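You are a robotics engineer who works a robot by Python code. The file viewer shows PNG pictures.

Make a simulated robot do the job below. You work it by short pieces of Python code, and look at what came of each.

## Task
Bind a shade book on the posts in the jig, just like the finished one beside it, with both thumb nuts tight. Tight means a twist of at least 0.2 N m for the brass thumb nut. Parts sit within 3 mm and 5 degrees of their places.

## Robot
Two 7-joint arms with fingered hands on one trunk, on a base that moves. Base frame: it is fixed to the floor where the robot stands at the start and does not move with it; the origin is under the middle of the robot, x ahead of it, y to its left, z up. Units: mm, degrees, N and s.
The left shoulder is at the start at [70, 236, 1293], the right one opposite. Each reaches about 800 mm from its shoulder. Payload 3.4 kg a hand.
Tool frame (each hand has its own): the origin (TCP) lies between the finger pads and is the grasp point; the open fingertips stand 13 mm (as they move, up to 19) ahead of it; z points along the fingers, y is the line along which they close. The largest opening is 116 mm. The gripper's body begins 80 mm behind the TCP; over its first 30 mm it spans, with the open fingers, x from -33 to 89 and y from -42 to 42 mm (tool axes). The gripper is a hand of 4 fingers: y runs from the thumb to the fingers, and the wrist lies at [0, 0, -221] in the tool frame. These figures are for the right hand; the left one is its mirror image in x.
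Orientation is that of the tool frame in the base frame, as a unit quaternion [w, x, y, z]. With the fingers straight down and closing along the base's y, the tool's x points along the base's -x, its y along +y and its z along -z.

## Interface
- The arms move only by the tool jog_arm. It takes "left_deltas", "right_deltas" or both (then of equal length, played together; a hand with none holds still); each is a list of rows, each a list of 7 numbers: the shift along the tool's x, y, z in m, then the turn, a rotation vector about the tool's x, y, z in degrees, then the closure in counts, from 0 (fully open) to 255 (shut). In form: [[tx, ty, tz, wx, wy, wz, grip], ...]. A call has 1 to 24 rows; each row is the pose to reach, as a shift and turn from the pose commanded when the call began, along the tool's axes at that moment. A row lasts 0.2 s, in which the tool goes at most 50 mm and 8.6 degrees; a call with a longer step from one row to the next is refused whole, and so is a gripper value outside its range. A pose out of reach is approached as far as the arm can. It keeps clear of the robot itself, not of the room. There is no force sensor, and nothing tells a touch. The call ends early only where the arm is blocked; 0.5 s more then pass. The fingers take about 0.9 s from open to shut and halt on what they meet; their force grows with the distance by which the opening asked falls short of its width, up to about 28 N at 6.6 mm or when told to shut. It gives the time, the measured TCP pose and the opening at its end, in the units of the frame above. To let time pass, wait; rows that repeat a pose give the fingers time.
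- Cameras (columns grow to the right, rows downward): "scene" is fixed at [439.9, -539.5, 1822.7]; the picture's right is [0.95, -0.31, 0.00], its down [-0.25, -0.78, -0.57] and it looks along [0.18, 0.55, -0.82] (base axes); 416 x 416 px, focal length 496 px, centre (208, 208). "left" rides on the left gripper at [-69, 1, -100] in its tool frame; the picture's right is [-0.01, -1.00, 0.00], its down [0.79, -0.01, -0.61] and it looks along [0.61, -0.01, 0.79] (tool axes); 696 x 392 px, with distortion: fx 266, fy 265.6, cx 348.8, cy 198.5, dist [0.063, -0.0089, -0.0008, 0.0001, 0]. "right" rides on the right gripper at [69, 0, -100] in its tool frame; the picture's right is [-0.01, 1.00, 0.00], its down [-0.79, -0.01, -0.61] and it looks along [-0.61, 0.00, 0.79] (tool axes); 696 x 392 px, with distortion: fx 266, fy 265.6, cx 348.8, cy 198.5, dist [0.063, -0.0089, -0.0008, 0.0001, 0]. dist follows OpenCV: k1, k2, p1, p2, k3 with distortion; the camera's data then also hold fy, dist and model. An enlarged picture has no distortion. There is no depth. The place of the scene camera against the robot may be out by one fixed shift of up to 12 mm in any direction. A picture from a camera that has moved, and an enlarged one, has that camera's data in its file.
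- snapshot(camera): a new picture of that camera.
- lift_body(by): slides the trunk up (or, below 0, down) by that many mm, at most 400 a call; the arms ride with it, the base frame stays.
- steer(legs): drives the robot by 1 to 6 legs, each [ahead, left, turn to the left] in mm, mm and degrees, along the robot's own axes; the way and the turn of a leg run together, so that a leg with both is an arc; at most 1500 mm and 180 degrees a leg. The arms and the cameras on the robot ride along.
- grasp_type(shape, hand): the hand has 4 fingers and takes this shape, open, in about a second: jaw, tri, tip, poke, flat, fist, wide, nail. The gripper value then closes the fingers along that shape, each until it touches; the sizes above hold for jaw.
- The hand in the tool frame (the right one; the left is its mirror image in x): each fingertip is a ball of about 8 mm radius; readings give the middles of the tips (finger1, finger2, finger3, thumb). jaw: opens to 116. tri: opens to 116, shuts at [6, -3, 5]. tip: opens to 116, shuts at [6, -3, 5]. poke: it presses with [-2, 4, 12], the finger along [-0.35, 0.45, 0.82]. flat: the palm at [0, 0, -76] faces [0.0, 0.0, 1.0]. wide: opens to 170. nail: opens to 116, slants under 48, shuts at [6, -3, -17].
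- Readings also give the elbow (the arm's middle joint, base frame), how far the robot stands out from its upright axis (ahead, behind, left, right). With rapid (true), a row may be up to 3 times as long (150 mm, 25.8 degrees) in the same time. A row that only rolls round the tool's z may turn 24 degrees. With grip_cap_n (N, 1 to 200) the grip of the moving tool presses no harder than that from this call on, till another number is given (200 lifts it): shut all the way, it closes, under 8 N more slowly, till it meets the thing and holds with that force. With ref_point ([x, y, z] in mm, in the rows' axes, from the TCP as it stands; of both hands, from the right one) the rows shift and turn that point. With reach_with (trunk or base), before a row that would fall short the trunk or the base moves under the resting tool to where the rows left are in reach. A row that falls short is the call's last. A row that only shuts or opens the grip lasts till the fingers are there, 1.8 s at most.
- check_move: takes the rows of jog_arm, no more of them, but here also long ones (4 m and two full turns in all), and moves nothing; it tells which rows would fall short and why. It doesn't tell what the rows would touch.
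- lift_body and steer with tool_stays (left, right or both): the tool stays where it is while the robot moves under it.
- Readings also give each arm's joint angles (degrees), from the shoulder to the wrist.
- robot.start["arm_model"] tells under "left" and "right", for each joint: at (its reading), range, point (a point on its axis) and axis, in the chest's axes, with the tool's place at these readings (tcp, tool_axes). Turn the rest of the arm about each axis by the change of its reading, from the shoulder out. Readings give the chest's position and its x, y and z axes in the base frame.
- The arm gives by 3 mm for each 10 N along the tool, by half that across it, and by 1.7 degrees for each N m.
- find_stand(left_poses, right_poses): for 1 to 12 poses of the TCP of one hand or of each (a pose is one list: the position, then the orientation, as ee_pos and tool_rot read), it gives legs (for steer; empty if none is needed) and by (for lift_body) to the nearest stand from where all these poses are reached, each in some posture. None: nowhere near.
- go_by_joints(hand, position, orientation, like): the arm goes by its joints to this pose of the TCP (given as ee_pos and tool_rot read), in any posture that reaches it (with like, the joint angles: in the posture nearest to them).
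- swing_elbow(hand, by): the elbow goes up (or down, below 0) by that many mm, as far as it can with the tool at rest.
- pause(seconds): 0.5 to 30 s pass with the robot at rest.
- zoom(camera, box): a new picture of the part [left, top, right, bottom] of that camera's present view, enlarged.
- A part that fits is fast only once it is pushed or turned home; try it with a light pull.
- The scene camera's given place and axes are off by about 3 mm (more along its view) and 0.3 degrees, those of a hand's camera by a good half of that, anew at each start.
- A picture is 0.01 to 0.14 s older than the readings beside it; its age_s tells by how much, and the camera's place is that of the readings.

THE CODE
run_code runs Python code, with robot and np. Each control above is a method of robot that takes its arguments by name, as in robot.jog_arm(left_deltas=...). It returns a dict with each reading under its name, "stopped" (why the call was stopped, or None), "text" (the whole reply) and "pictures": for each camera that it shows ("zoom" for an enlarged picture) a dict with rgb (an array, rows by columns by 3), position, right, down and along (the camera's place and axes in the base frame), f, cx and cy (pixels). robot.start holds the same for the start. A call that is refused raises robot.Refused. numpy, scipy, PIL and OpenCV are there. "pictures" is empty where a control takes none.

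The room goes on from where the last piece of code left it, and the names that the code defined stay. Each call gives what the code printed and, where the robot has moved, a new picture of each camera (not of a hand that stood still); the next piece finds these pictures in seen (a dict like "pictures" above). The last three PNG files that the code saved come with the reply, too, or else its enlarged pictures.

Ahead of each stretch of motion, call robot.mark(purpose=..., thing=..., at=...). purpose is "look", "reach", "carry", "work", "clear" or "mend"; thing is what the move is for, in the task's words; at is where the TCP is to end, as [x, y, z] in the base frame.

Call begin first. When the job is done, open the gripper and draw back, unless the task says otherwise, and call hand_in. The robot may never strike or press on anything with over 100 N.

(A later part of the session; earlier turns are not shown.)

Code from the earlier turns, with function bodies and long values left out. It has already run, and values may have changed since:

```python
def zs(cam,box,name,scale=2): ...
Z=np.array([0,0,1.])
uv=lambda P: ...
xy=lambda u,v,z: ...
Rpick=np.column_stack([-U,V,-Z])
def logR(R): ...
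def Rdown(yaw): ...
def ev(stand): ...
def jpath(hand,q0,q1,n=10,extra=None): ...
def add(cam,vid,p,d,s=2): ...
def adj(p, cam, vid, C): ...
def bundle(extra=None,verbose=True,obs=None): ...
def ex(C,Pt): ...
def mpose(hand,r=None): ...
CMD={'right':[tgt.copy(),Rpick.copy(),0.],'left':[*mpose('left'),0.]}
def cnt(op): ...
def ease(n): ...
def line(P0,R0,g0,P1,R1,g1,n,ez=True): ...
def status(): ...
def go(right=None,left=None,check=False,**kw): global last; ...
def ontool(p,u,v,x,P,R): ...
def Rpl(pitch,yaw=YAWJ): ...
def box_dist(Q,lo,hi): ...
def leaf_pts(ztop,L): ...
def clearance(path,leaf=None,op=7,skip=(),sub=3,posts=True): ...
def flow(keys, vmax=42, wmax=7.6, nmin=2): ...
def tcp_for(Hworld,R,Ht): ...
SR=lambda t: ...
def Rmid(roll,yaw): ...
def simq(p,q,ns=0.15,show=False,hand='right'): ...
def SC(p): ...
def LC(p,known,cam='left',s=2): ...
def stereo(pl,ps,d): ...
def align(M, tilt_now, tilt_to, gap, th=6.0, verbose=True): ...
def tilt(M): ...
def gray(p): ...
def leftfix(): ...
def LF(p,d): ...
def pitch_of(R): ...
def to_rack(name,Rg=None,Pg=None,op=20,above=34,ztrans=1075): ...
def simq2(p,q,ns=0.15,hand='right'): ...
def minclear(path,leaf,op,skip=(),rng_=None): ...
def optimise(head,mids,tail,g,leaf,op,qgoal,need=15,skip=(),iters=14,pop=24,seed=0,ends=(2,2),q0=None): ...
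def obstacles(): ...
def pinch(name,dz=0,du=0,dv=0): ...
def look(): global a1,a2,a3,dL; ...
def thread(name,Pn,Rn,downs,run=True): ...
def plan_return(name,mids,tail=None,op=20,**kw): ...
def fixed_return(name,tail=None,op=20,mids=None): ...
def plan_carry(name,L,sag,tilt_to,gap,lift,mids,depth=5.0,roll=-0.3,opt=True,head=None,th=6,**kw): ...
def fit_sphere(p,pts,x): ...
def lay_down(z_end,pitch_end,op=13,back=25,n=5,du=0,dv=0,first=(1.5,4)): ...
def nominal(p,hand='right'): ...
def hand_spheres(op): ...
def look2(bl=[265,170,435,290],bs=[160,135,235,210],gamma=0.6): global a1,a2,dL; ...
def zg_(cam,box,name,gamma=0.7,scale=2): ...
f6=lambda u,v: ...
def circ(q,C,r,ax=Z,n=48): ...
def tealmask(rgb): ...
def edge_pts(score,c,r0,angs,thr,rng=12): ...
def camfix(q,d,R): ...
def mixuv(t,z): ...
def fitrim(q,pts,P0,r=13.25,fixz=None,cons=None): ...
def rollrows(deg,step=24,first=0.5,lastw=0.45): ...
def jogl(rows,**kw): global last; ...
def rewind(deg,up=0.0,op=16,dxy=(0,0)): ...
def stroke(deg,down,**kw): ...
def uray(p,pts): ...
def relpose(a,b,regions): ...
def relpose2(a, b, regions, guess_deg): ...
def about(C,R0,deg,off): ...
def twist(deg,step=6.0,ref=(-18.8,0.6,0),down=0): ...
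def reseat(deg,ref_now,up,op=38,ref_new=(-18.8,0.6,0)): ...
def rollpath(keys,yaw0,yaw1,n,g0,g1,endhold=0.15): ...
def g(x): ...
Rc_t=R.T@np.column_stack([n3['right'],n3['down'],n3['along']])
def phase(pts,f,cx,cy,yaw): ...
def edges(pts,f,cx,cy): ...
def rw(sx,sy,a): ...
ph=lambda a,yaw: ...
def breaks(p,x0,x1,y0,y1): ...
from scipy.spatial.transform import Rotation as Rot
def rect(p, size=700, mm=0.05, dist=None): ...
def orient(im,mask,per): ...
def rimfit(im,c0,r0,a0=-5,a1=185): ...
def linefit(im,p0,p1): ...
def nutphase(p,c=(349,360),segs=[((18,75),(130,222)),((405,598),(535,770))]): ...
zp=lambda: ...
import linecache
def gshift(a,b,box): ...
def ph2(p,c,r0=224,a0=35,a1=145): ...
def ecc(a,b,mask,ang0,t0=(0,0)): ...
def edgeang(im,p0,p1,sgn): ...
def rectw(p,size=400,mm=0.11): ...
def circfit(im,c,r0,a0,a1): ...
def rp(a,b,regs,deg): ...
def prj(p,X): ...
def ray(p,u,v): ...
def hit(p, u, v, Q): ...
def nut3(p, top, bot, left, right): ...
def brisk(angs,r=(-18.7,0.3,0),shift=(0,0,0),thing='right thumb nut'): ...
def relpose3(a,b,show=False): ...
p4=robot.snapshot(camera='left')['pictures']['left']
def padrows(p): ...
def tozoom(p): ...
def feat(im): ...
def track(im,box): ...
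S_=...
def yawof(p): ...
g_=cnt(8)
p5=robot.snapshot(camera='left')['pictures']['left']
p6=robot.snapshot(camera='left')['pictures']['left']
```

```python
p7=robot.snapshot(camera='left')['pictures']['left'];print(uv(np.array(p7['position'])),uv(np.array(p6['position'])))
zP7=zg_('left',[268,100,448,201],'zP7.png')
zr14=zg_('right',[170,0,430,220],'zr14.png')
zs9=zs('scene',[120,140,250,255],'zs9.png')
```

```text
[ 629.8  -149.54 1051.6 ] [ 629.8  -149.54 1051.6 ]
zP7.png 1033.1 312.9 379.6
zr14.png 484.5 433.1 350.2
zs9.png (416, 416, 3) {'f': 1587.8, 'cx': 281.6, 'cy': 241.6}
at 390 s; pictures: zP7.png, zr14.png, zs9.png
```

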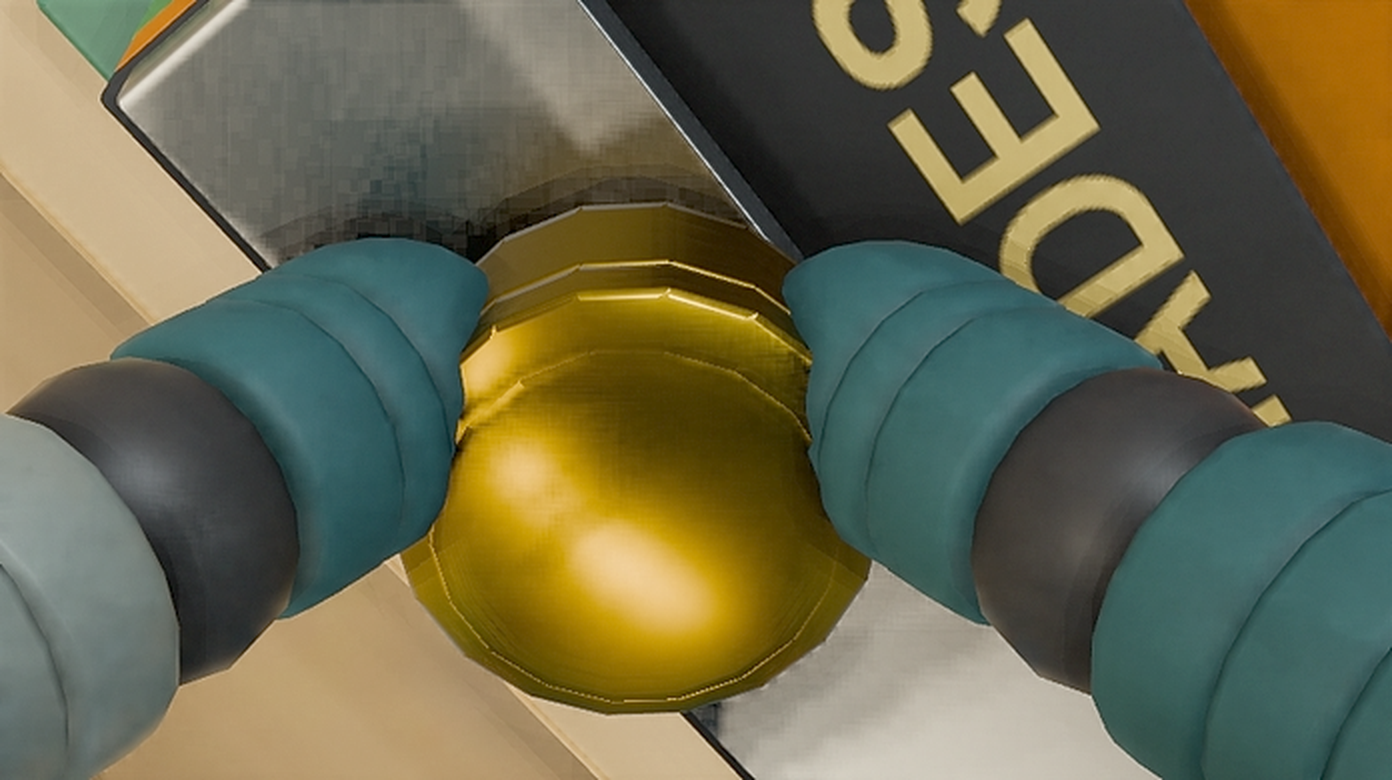

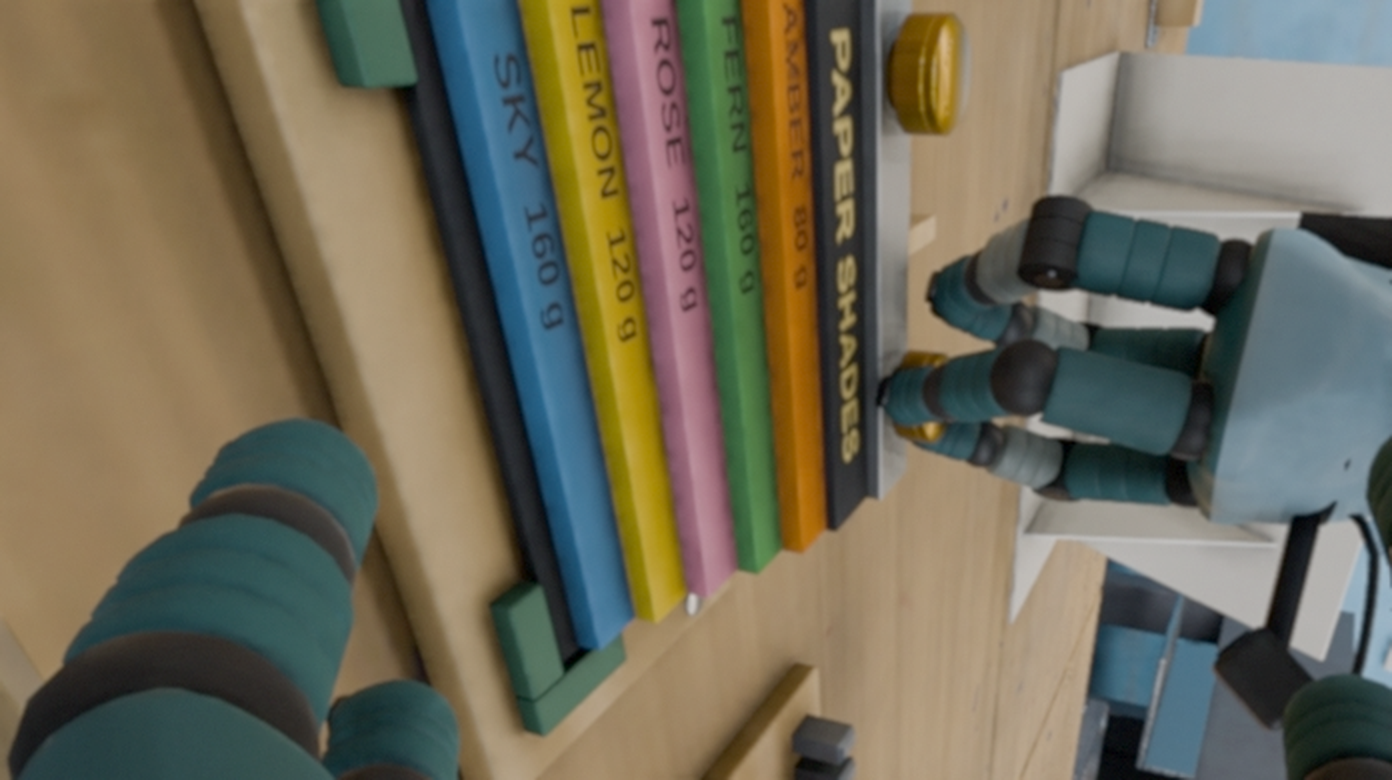

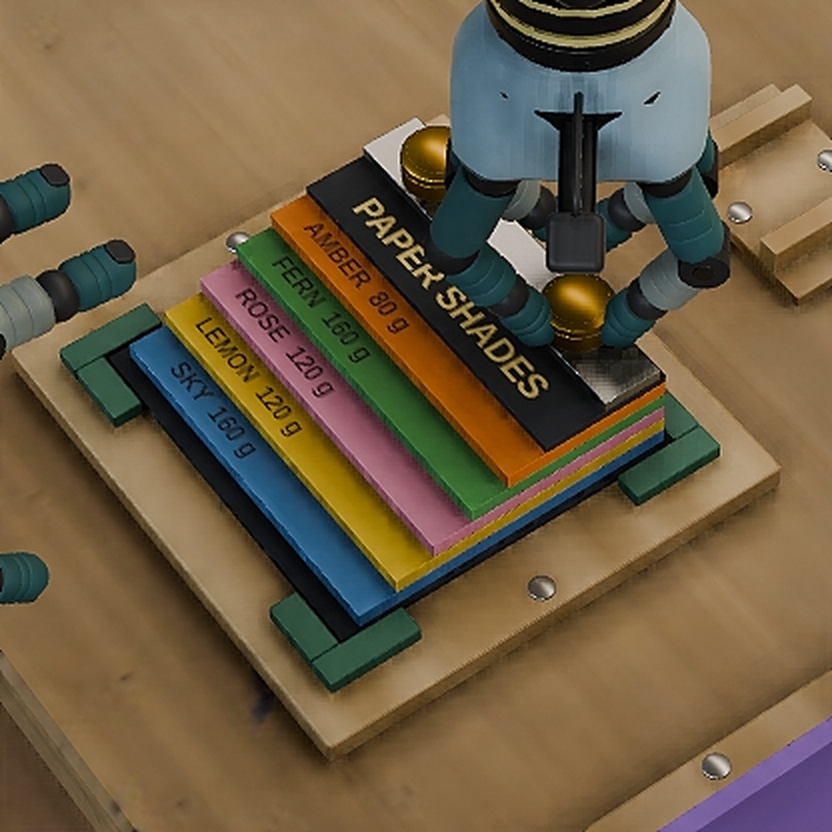

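```python
a,w=edges([(493,330),(578,293),(668,291),(756,315)],1033.1,312.9,379.6);print('zP6 phase',np.degrees(np.angle((w*np.exp(1j*np.radians(a*18))).sum()))/18)
robot.mark(purpose='clear',thing='right thumb nut',at=[float(x) for x in CMD['left'][0]])
jogl([[0,0,0,0,0,0,cnt(42)]])
p8=robot.snapshot(camera='left')['pictures']['left']
zP8=zg_('left',[268,100,448,201],'zP8.png')
x=relpose3(p7,p8)
Rt=np.column_stack([p7['right'],p7['down'],p7['along']])@Rc_t.T
print('TCP shift in tool',Rt.T@(x[:3]+np.cross(np.radians(x[3:]),Rt@np.array([69,0,100]))))
zr15=zg_('right',[170,0,430,220],'zr15.png')
```

```text
zP6 phase 6.0827464816041354
right uv [ 476.37  -61.72 1008.  ] err [1.37 0.28 0.  ] rot err [0.07, 0.36, 0.26] open 115.8 q [4.3, 16.4, -89.8, 124.8, -58.7, -81.8, 66.4]
left uv [675.23 -90.57 951.7 ] err [-1.4   1.43 -0.53] rot err [0.21, -0.3, 0.15] open 42.8 q [85.4, 31.2, -104.8, 92.0, -95.1, 73.0, -137.8]
t 390.8 stopped None chest [191.2, 16.0, 1293.9]
[[-19.0, 30.2, 4.4], [19.4, 27.5, 4.8], [19.4, -27.3, 5.0], [-19.6, -29.0, 4.7]]
zP8.png 1033.1 312.9 379.6
109 pts shift [1.32 3.68 0.55] rot [0.067, 0.094, -0.116] med res 0.027 reading [ 0.01 -0.12 -0.01]
TCP shift in tool [ 3.97 -0.07 -0.57]
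zr15.png 484.5 433.1 350.2
at 391 s; pictures: scene, left, zP8.png, zr15.png
```

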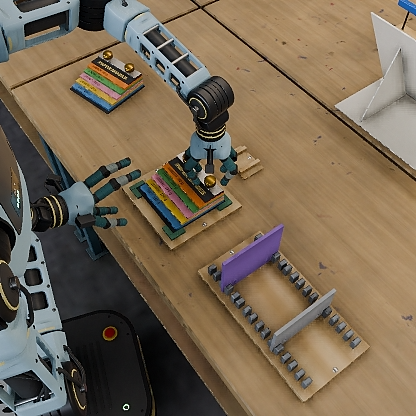

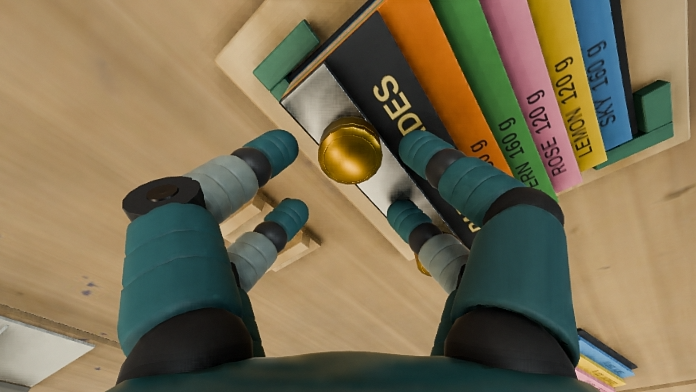

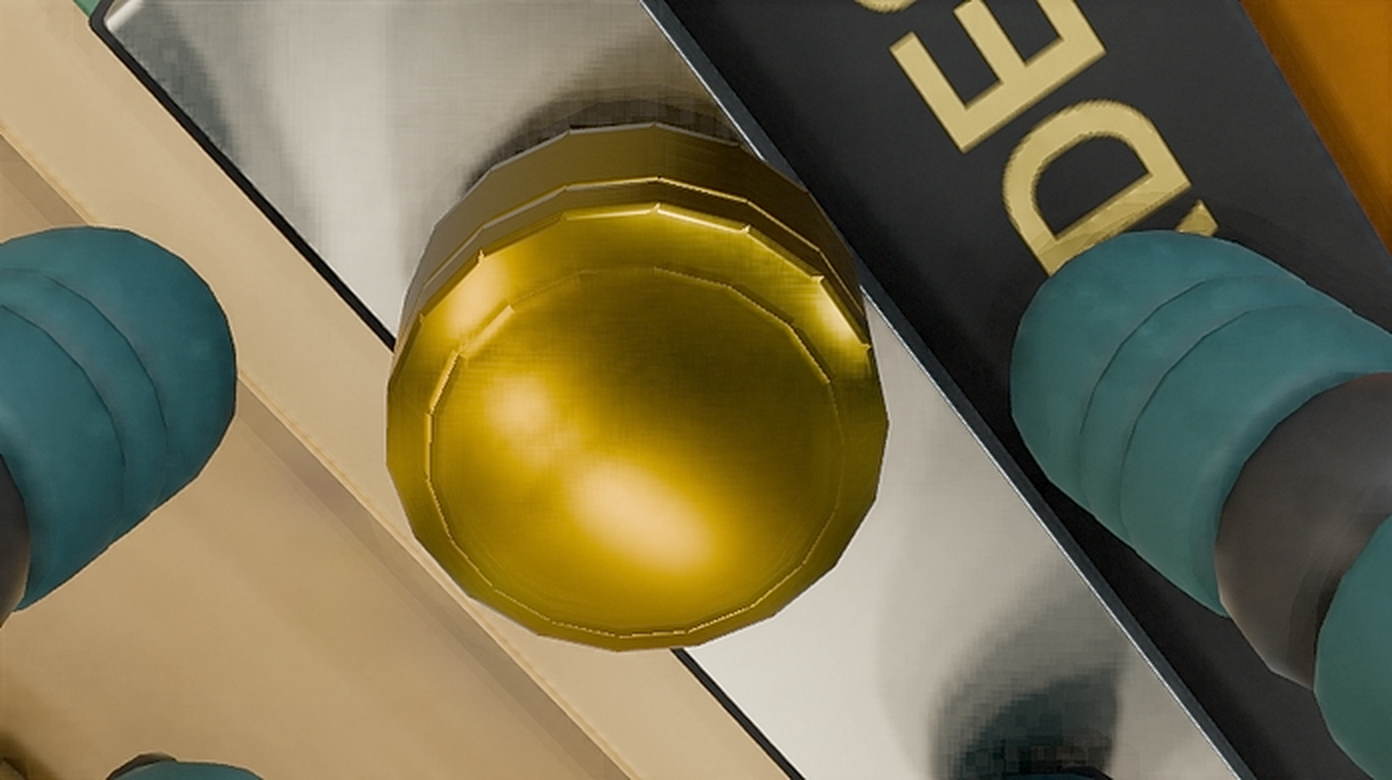

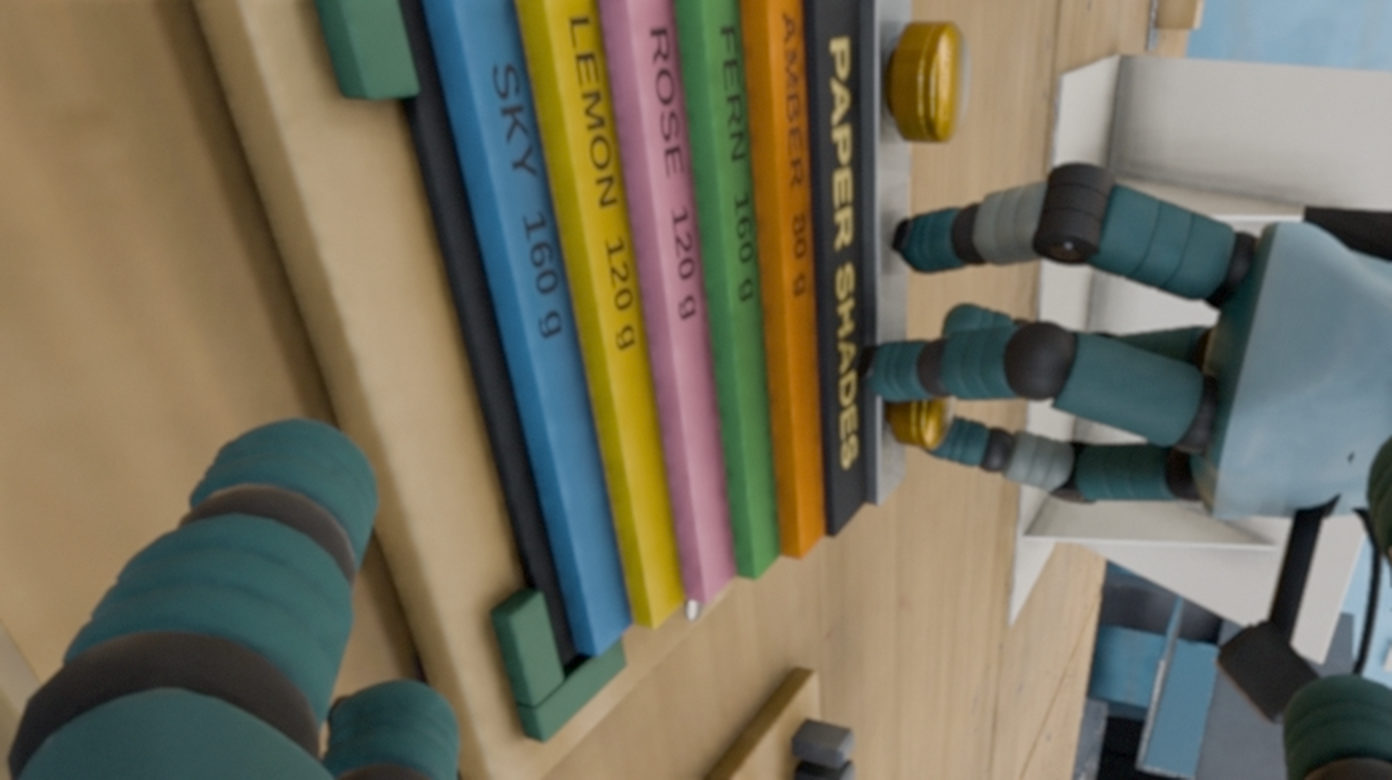

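```python
Pc,Rc,gc=CMD['left']
Pe=xy(640,110,1085)
pl_=flow([(Pc,Rc,gc),(Pc+32*Z,Rc,cnt(46)),(Pc+xy(-10,55,100),Rdown(-118),cnt(90)),(Pe,Rdown(-105),0)],vmax=34)
for p_ in pl_: print(uv(p_[0]),round(p_[2]),end=' ')
robot.mark(purpose='clear',thing='shade book',at=[float(x) for x in Pe])
if go(left=pl_,check=True):
    go(left=pl_)
    ps=zs('scene',[120,140,250,255],'f1.png')
    pr=zg_('right',[170,0,430,220],'f2.png',0.8)
    ps2=zs('scene',[0,0,416,416],'f3.png')
```

```text
[676.63 -92.   969.78] 159 [ 675.91  -88.03 1001.11] 140 [ 672.63  -69.99 1027.05] 102 [ 668.23  -45.8  1047.29] 66 [ 663.07  -17.39 1060.8 ] 42 [ 657.68   12.33 1071.1 ] 25 [ 652.15   42.86 1078.57] 12 [ 646.53   73.93 1083.18] 3 [ 641.99   99.01 1084.83] 0 [ 640.  110. 1085.] 0 every row is in reach
right uv [ 476.59  -61.37 1008.  ] err [1.59 0.63 0.  ] rot err [0.07, 0.36, 0.26] open 115.8 q [4.4, 16.6, -89.7, 124.7, -58.6, -81.6, 66.6]
left uv [ 639.12  112.94 1083.3 ] err [-0.88  2.94 -1.7 ] rot err [-0.19, -0.36, -0.32] open 116.1 q [100.0, 78.1, -98.2, 126.1, -87.8, 89.7, -128.9]
t 393.3 stopped None chest [189.5, 15.6, 1293.6]
f1.png (416, 416, 3) {'f': 1587.8, 'cx': 281.6, 'cy': 241.6}
f2.png 484.5 433.1 350.2
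f3.png (416, 416, 3) {'f': 496.2, 'cx': 208.0, 'cy': 208.0}
at 393 s; pictures: scene, left, f1.png, f2.png, f3.png
```

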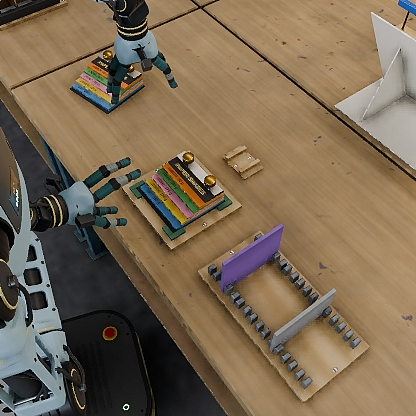

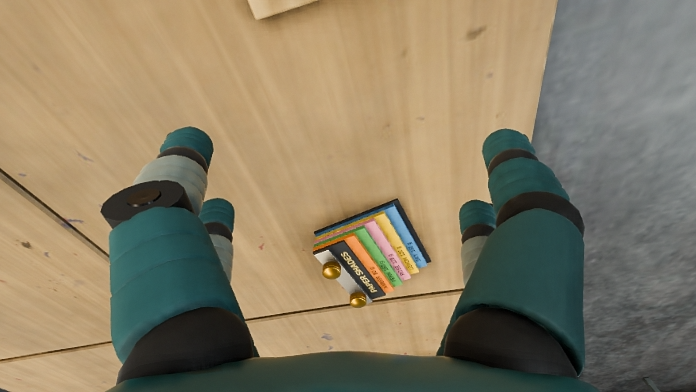

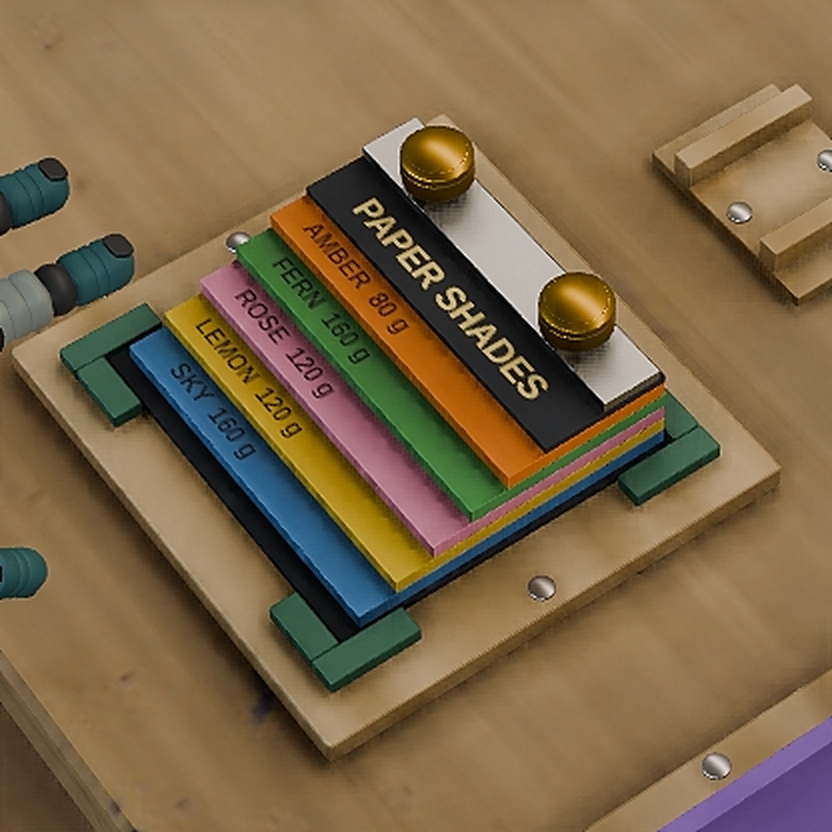

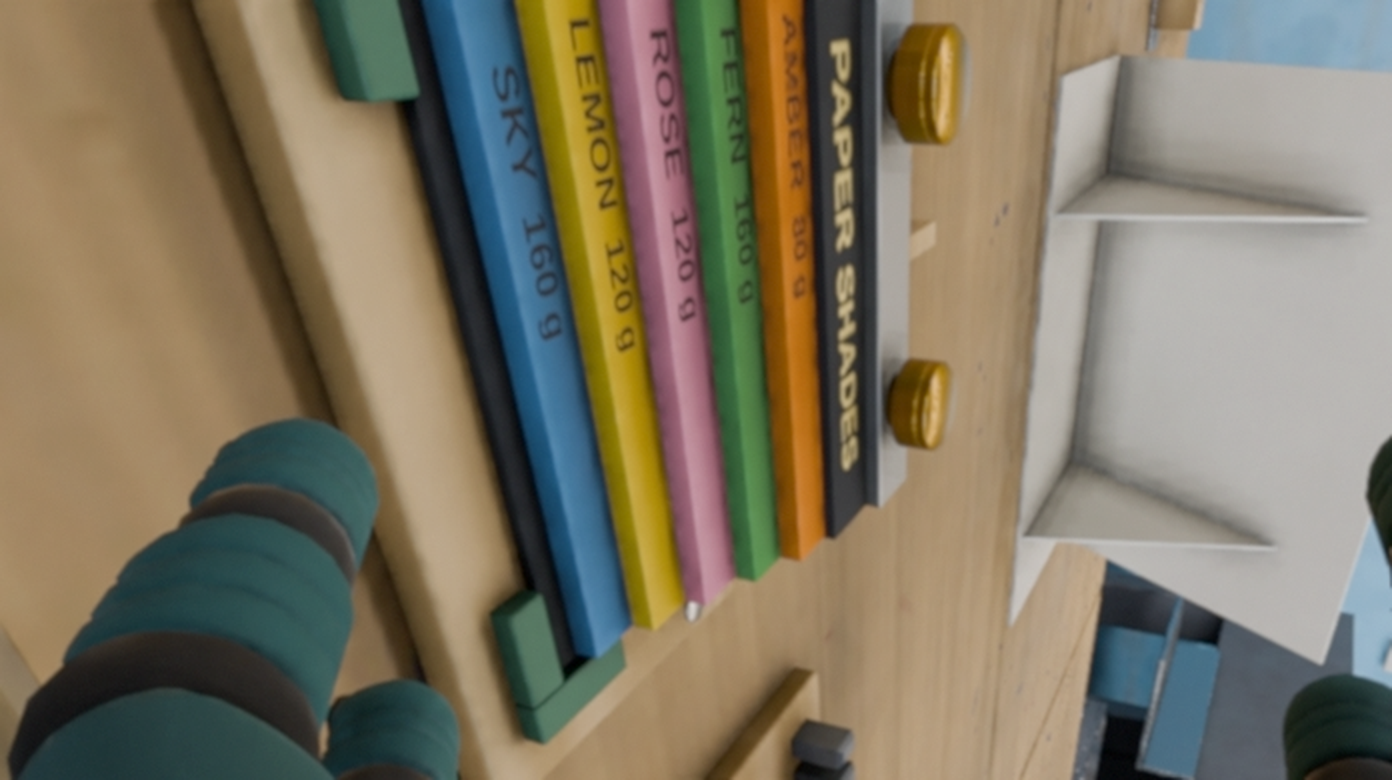

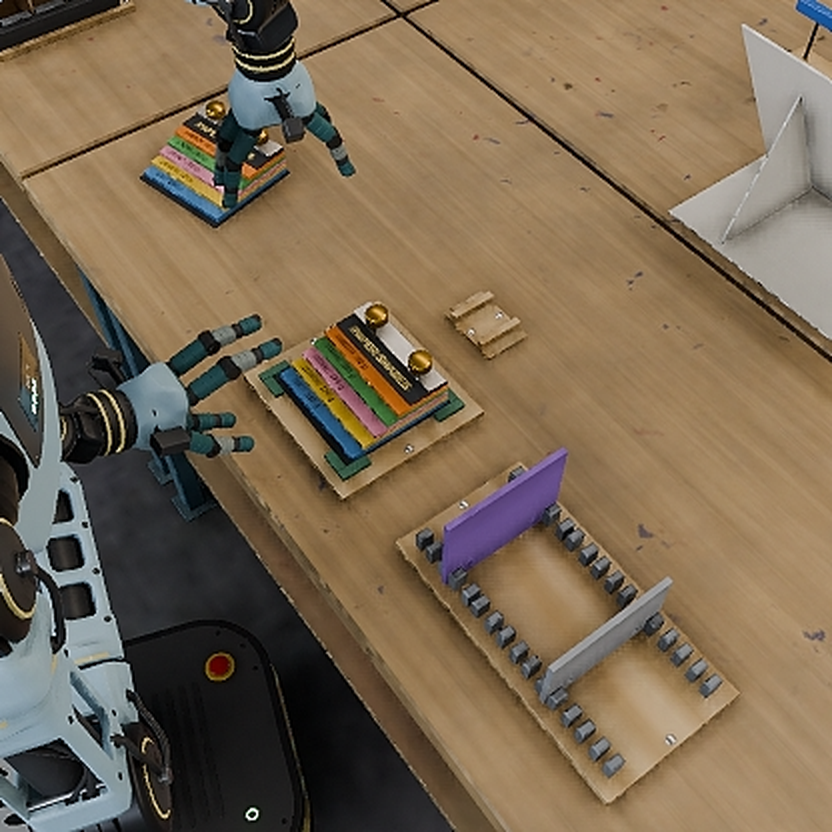

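Request:
hand_in()

```text
Handed in.
```

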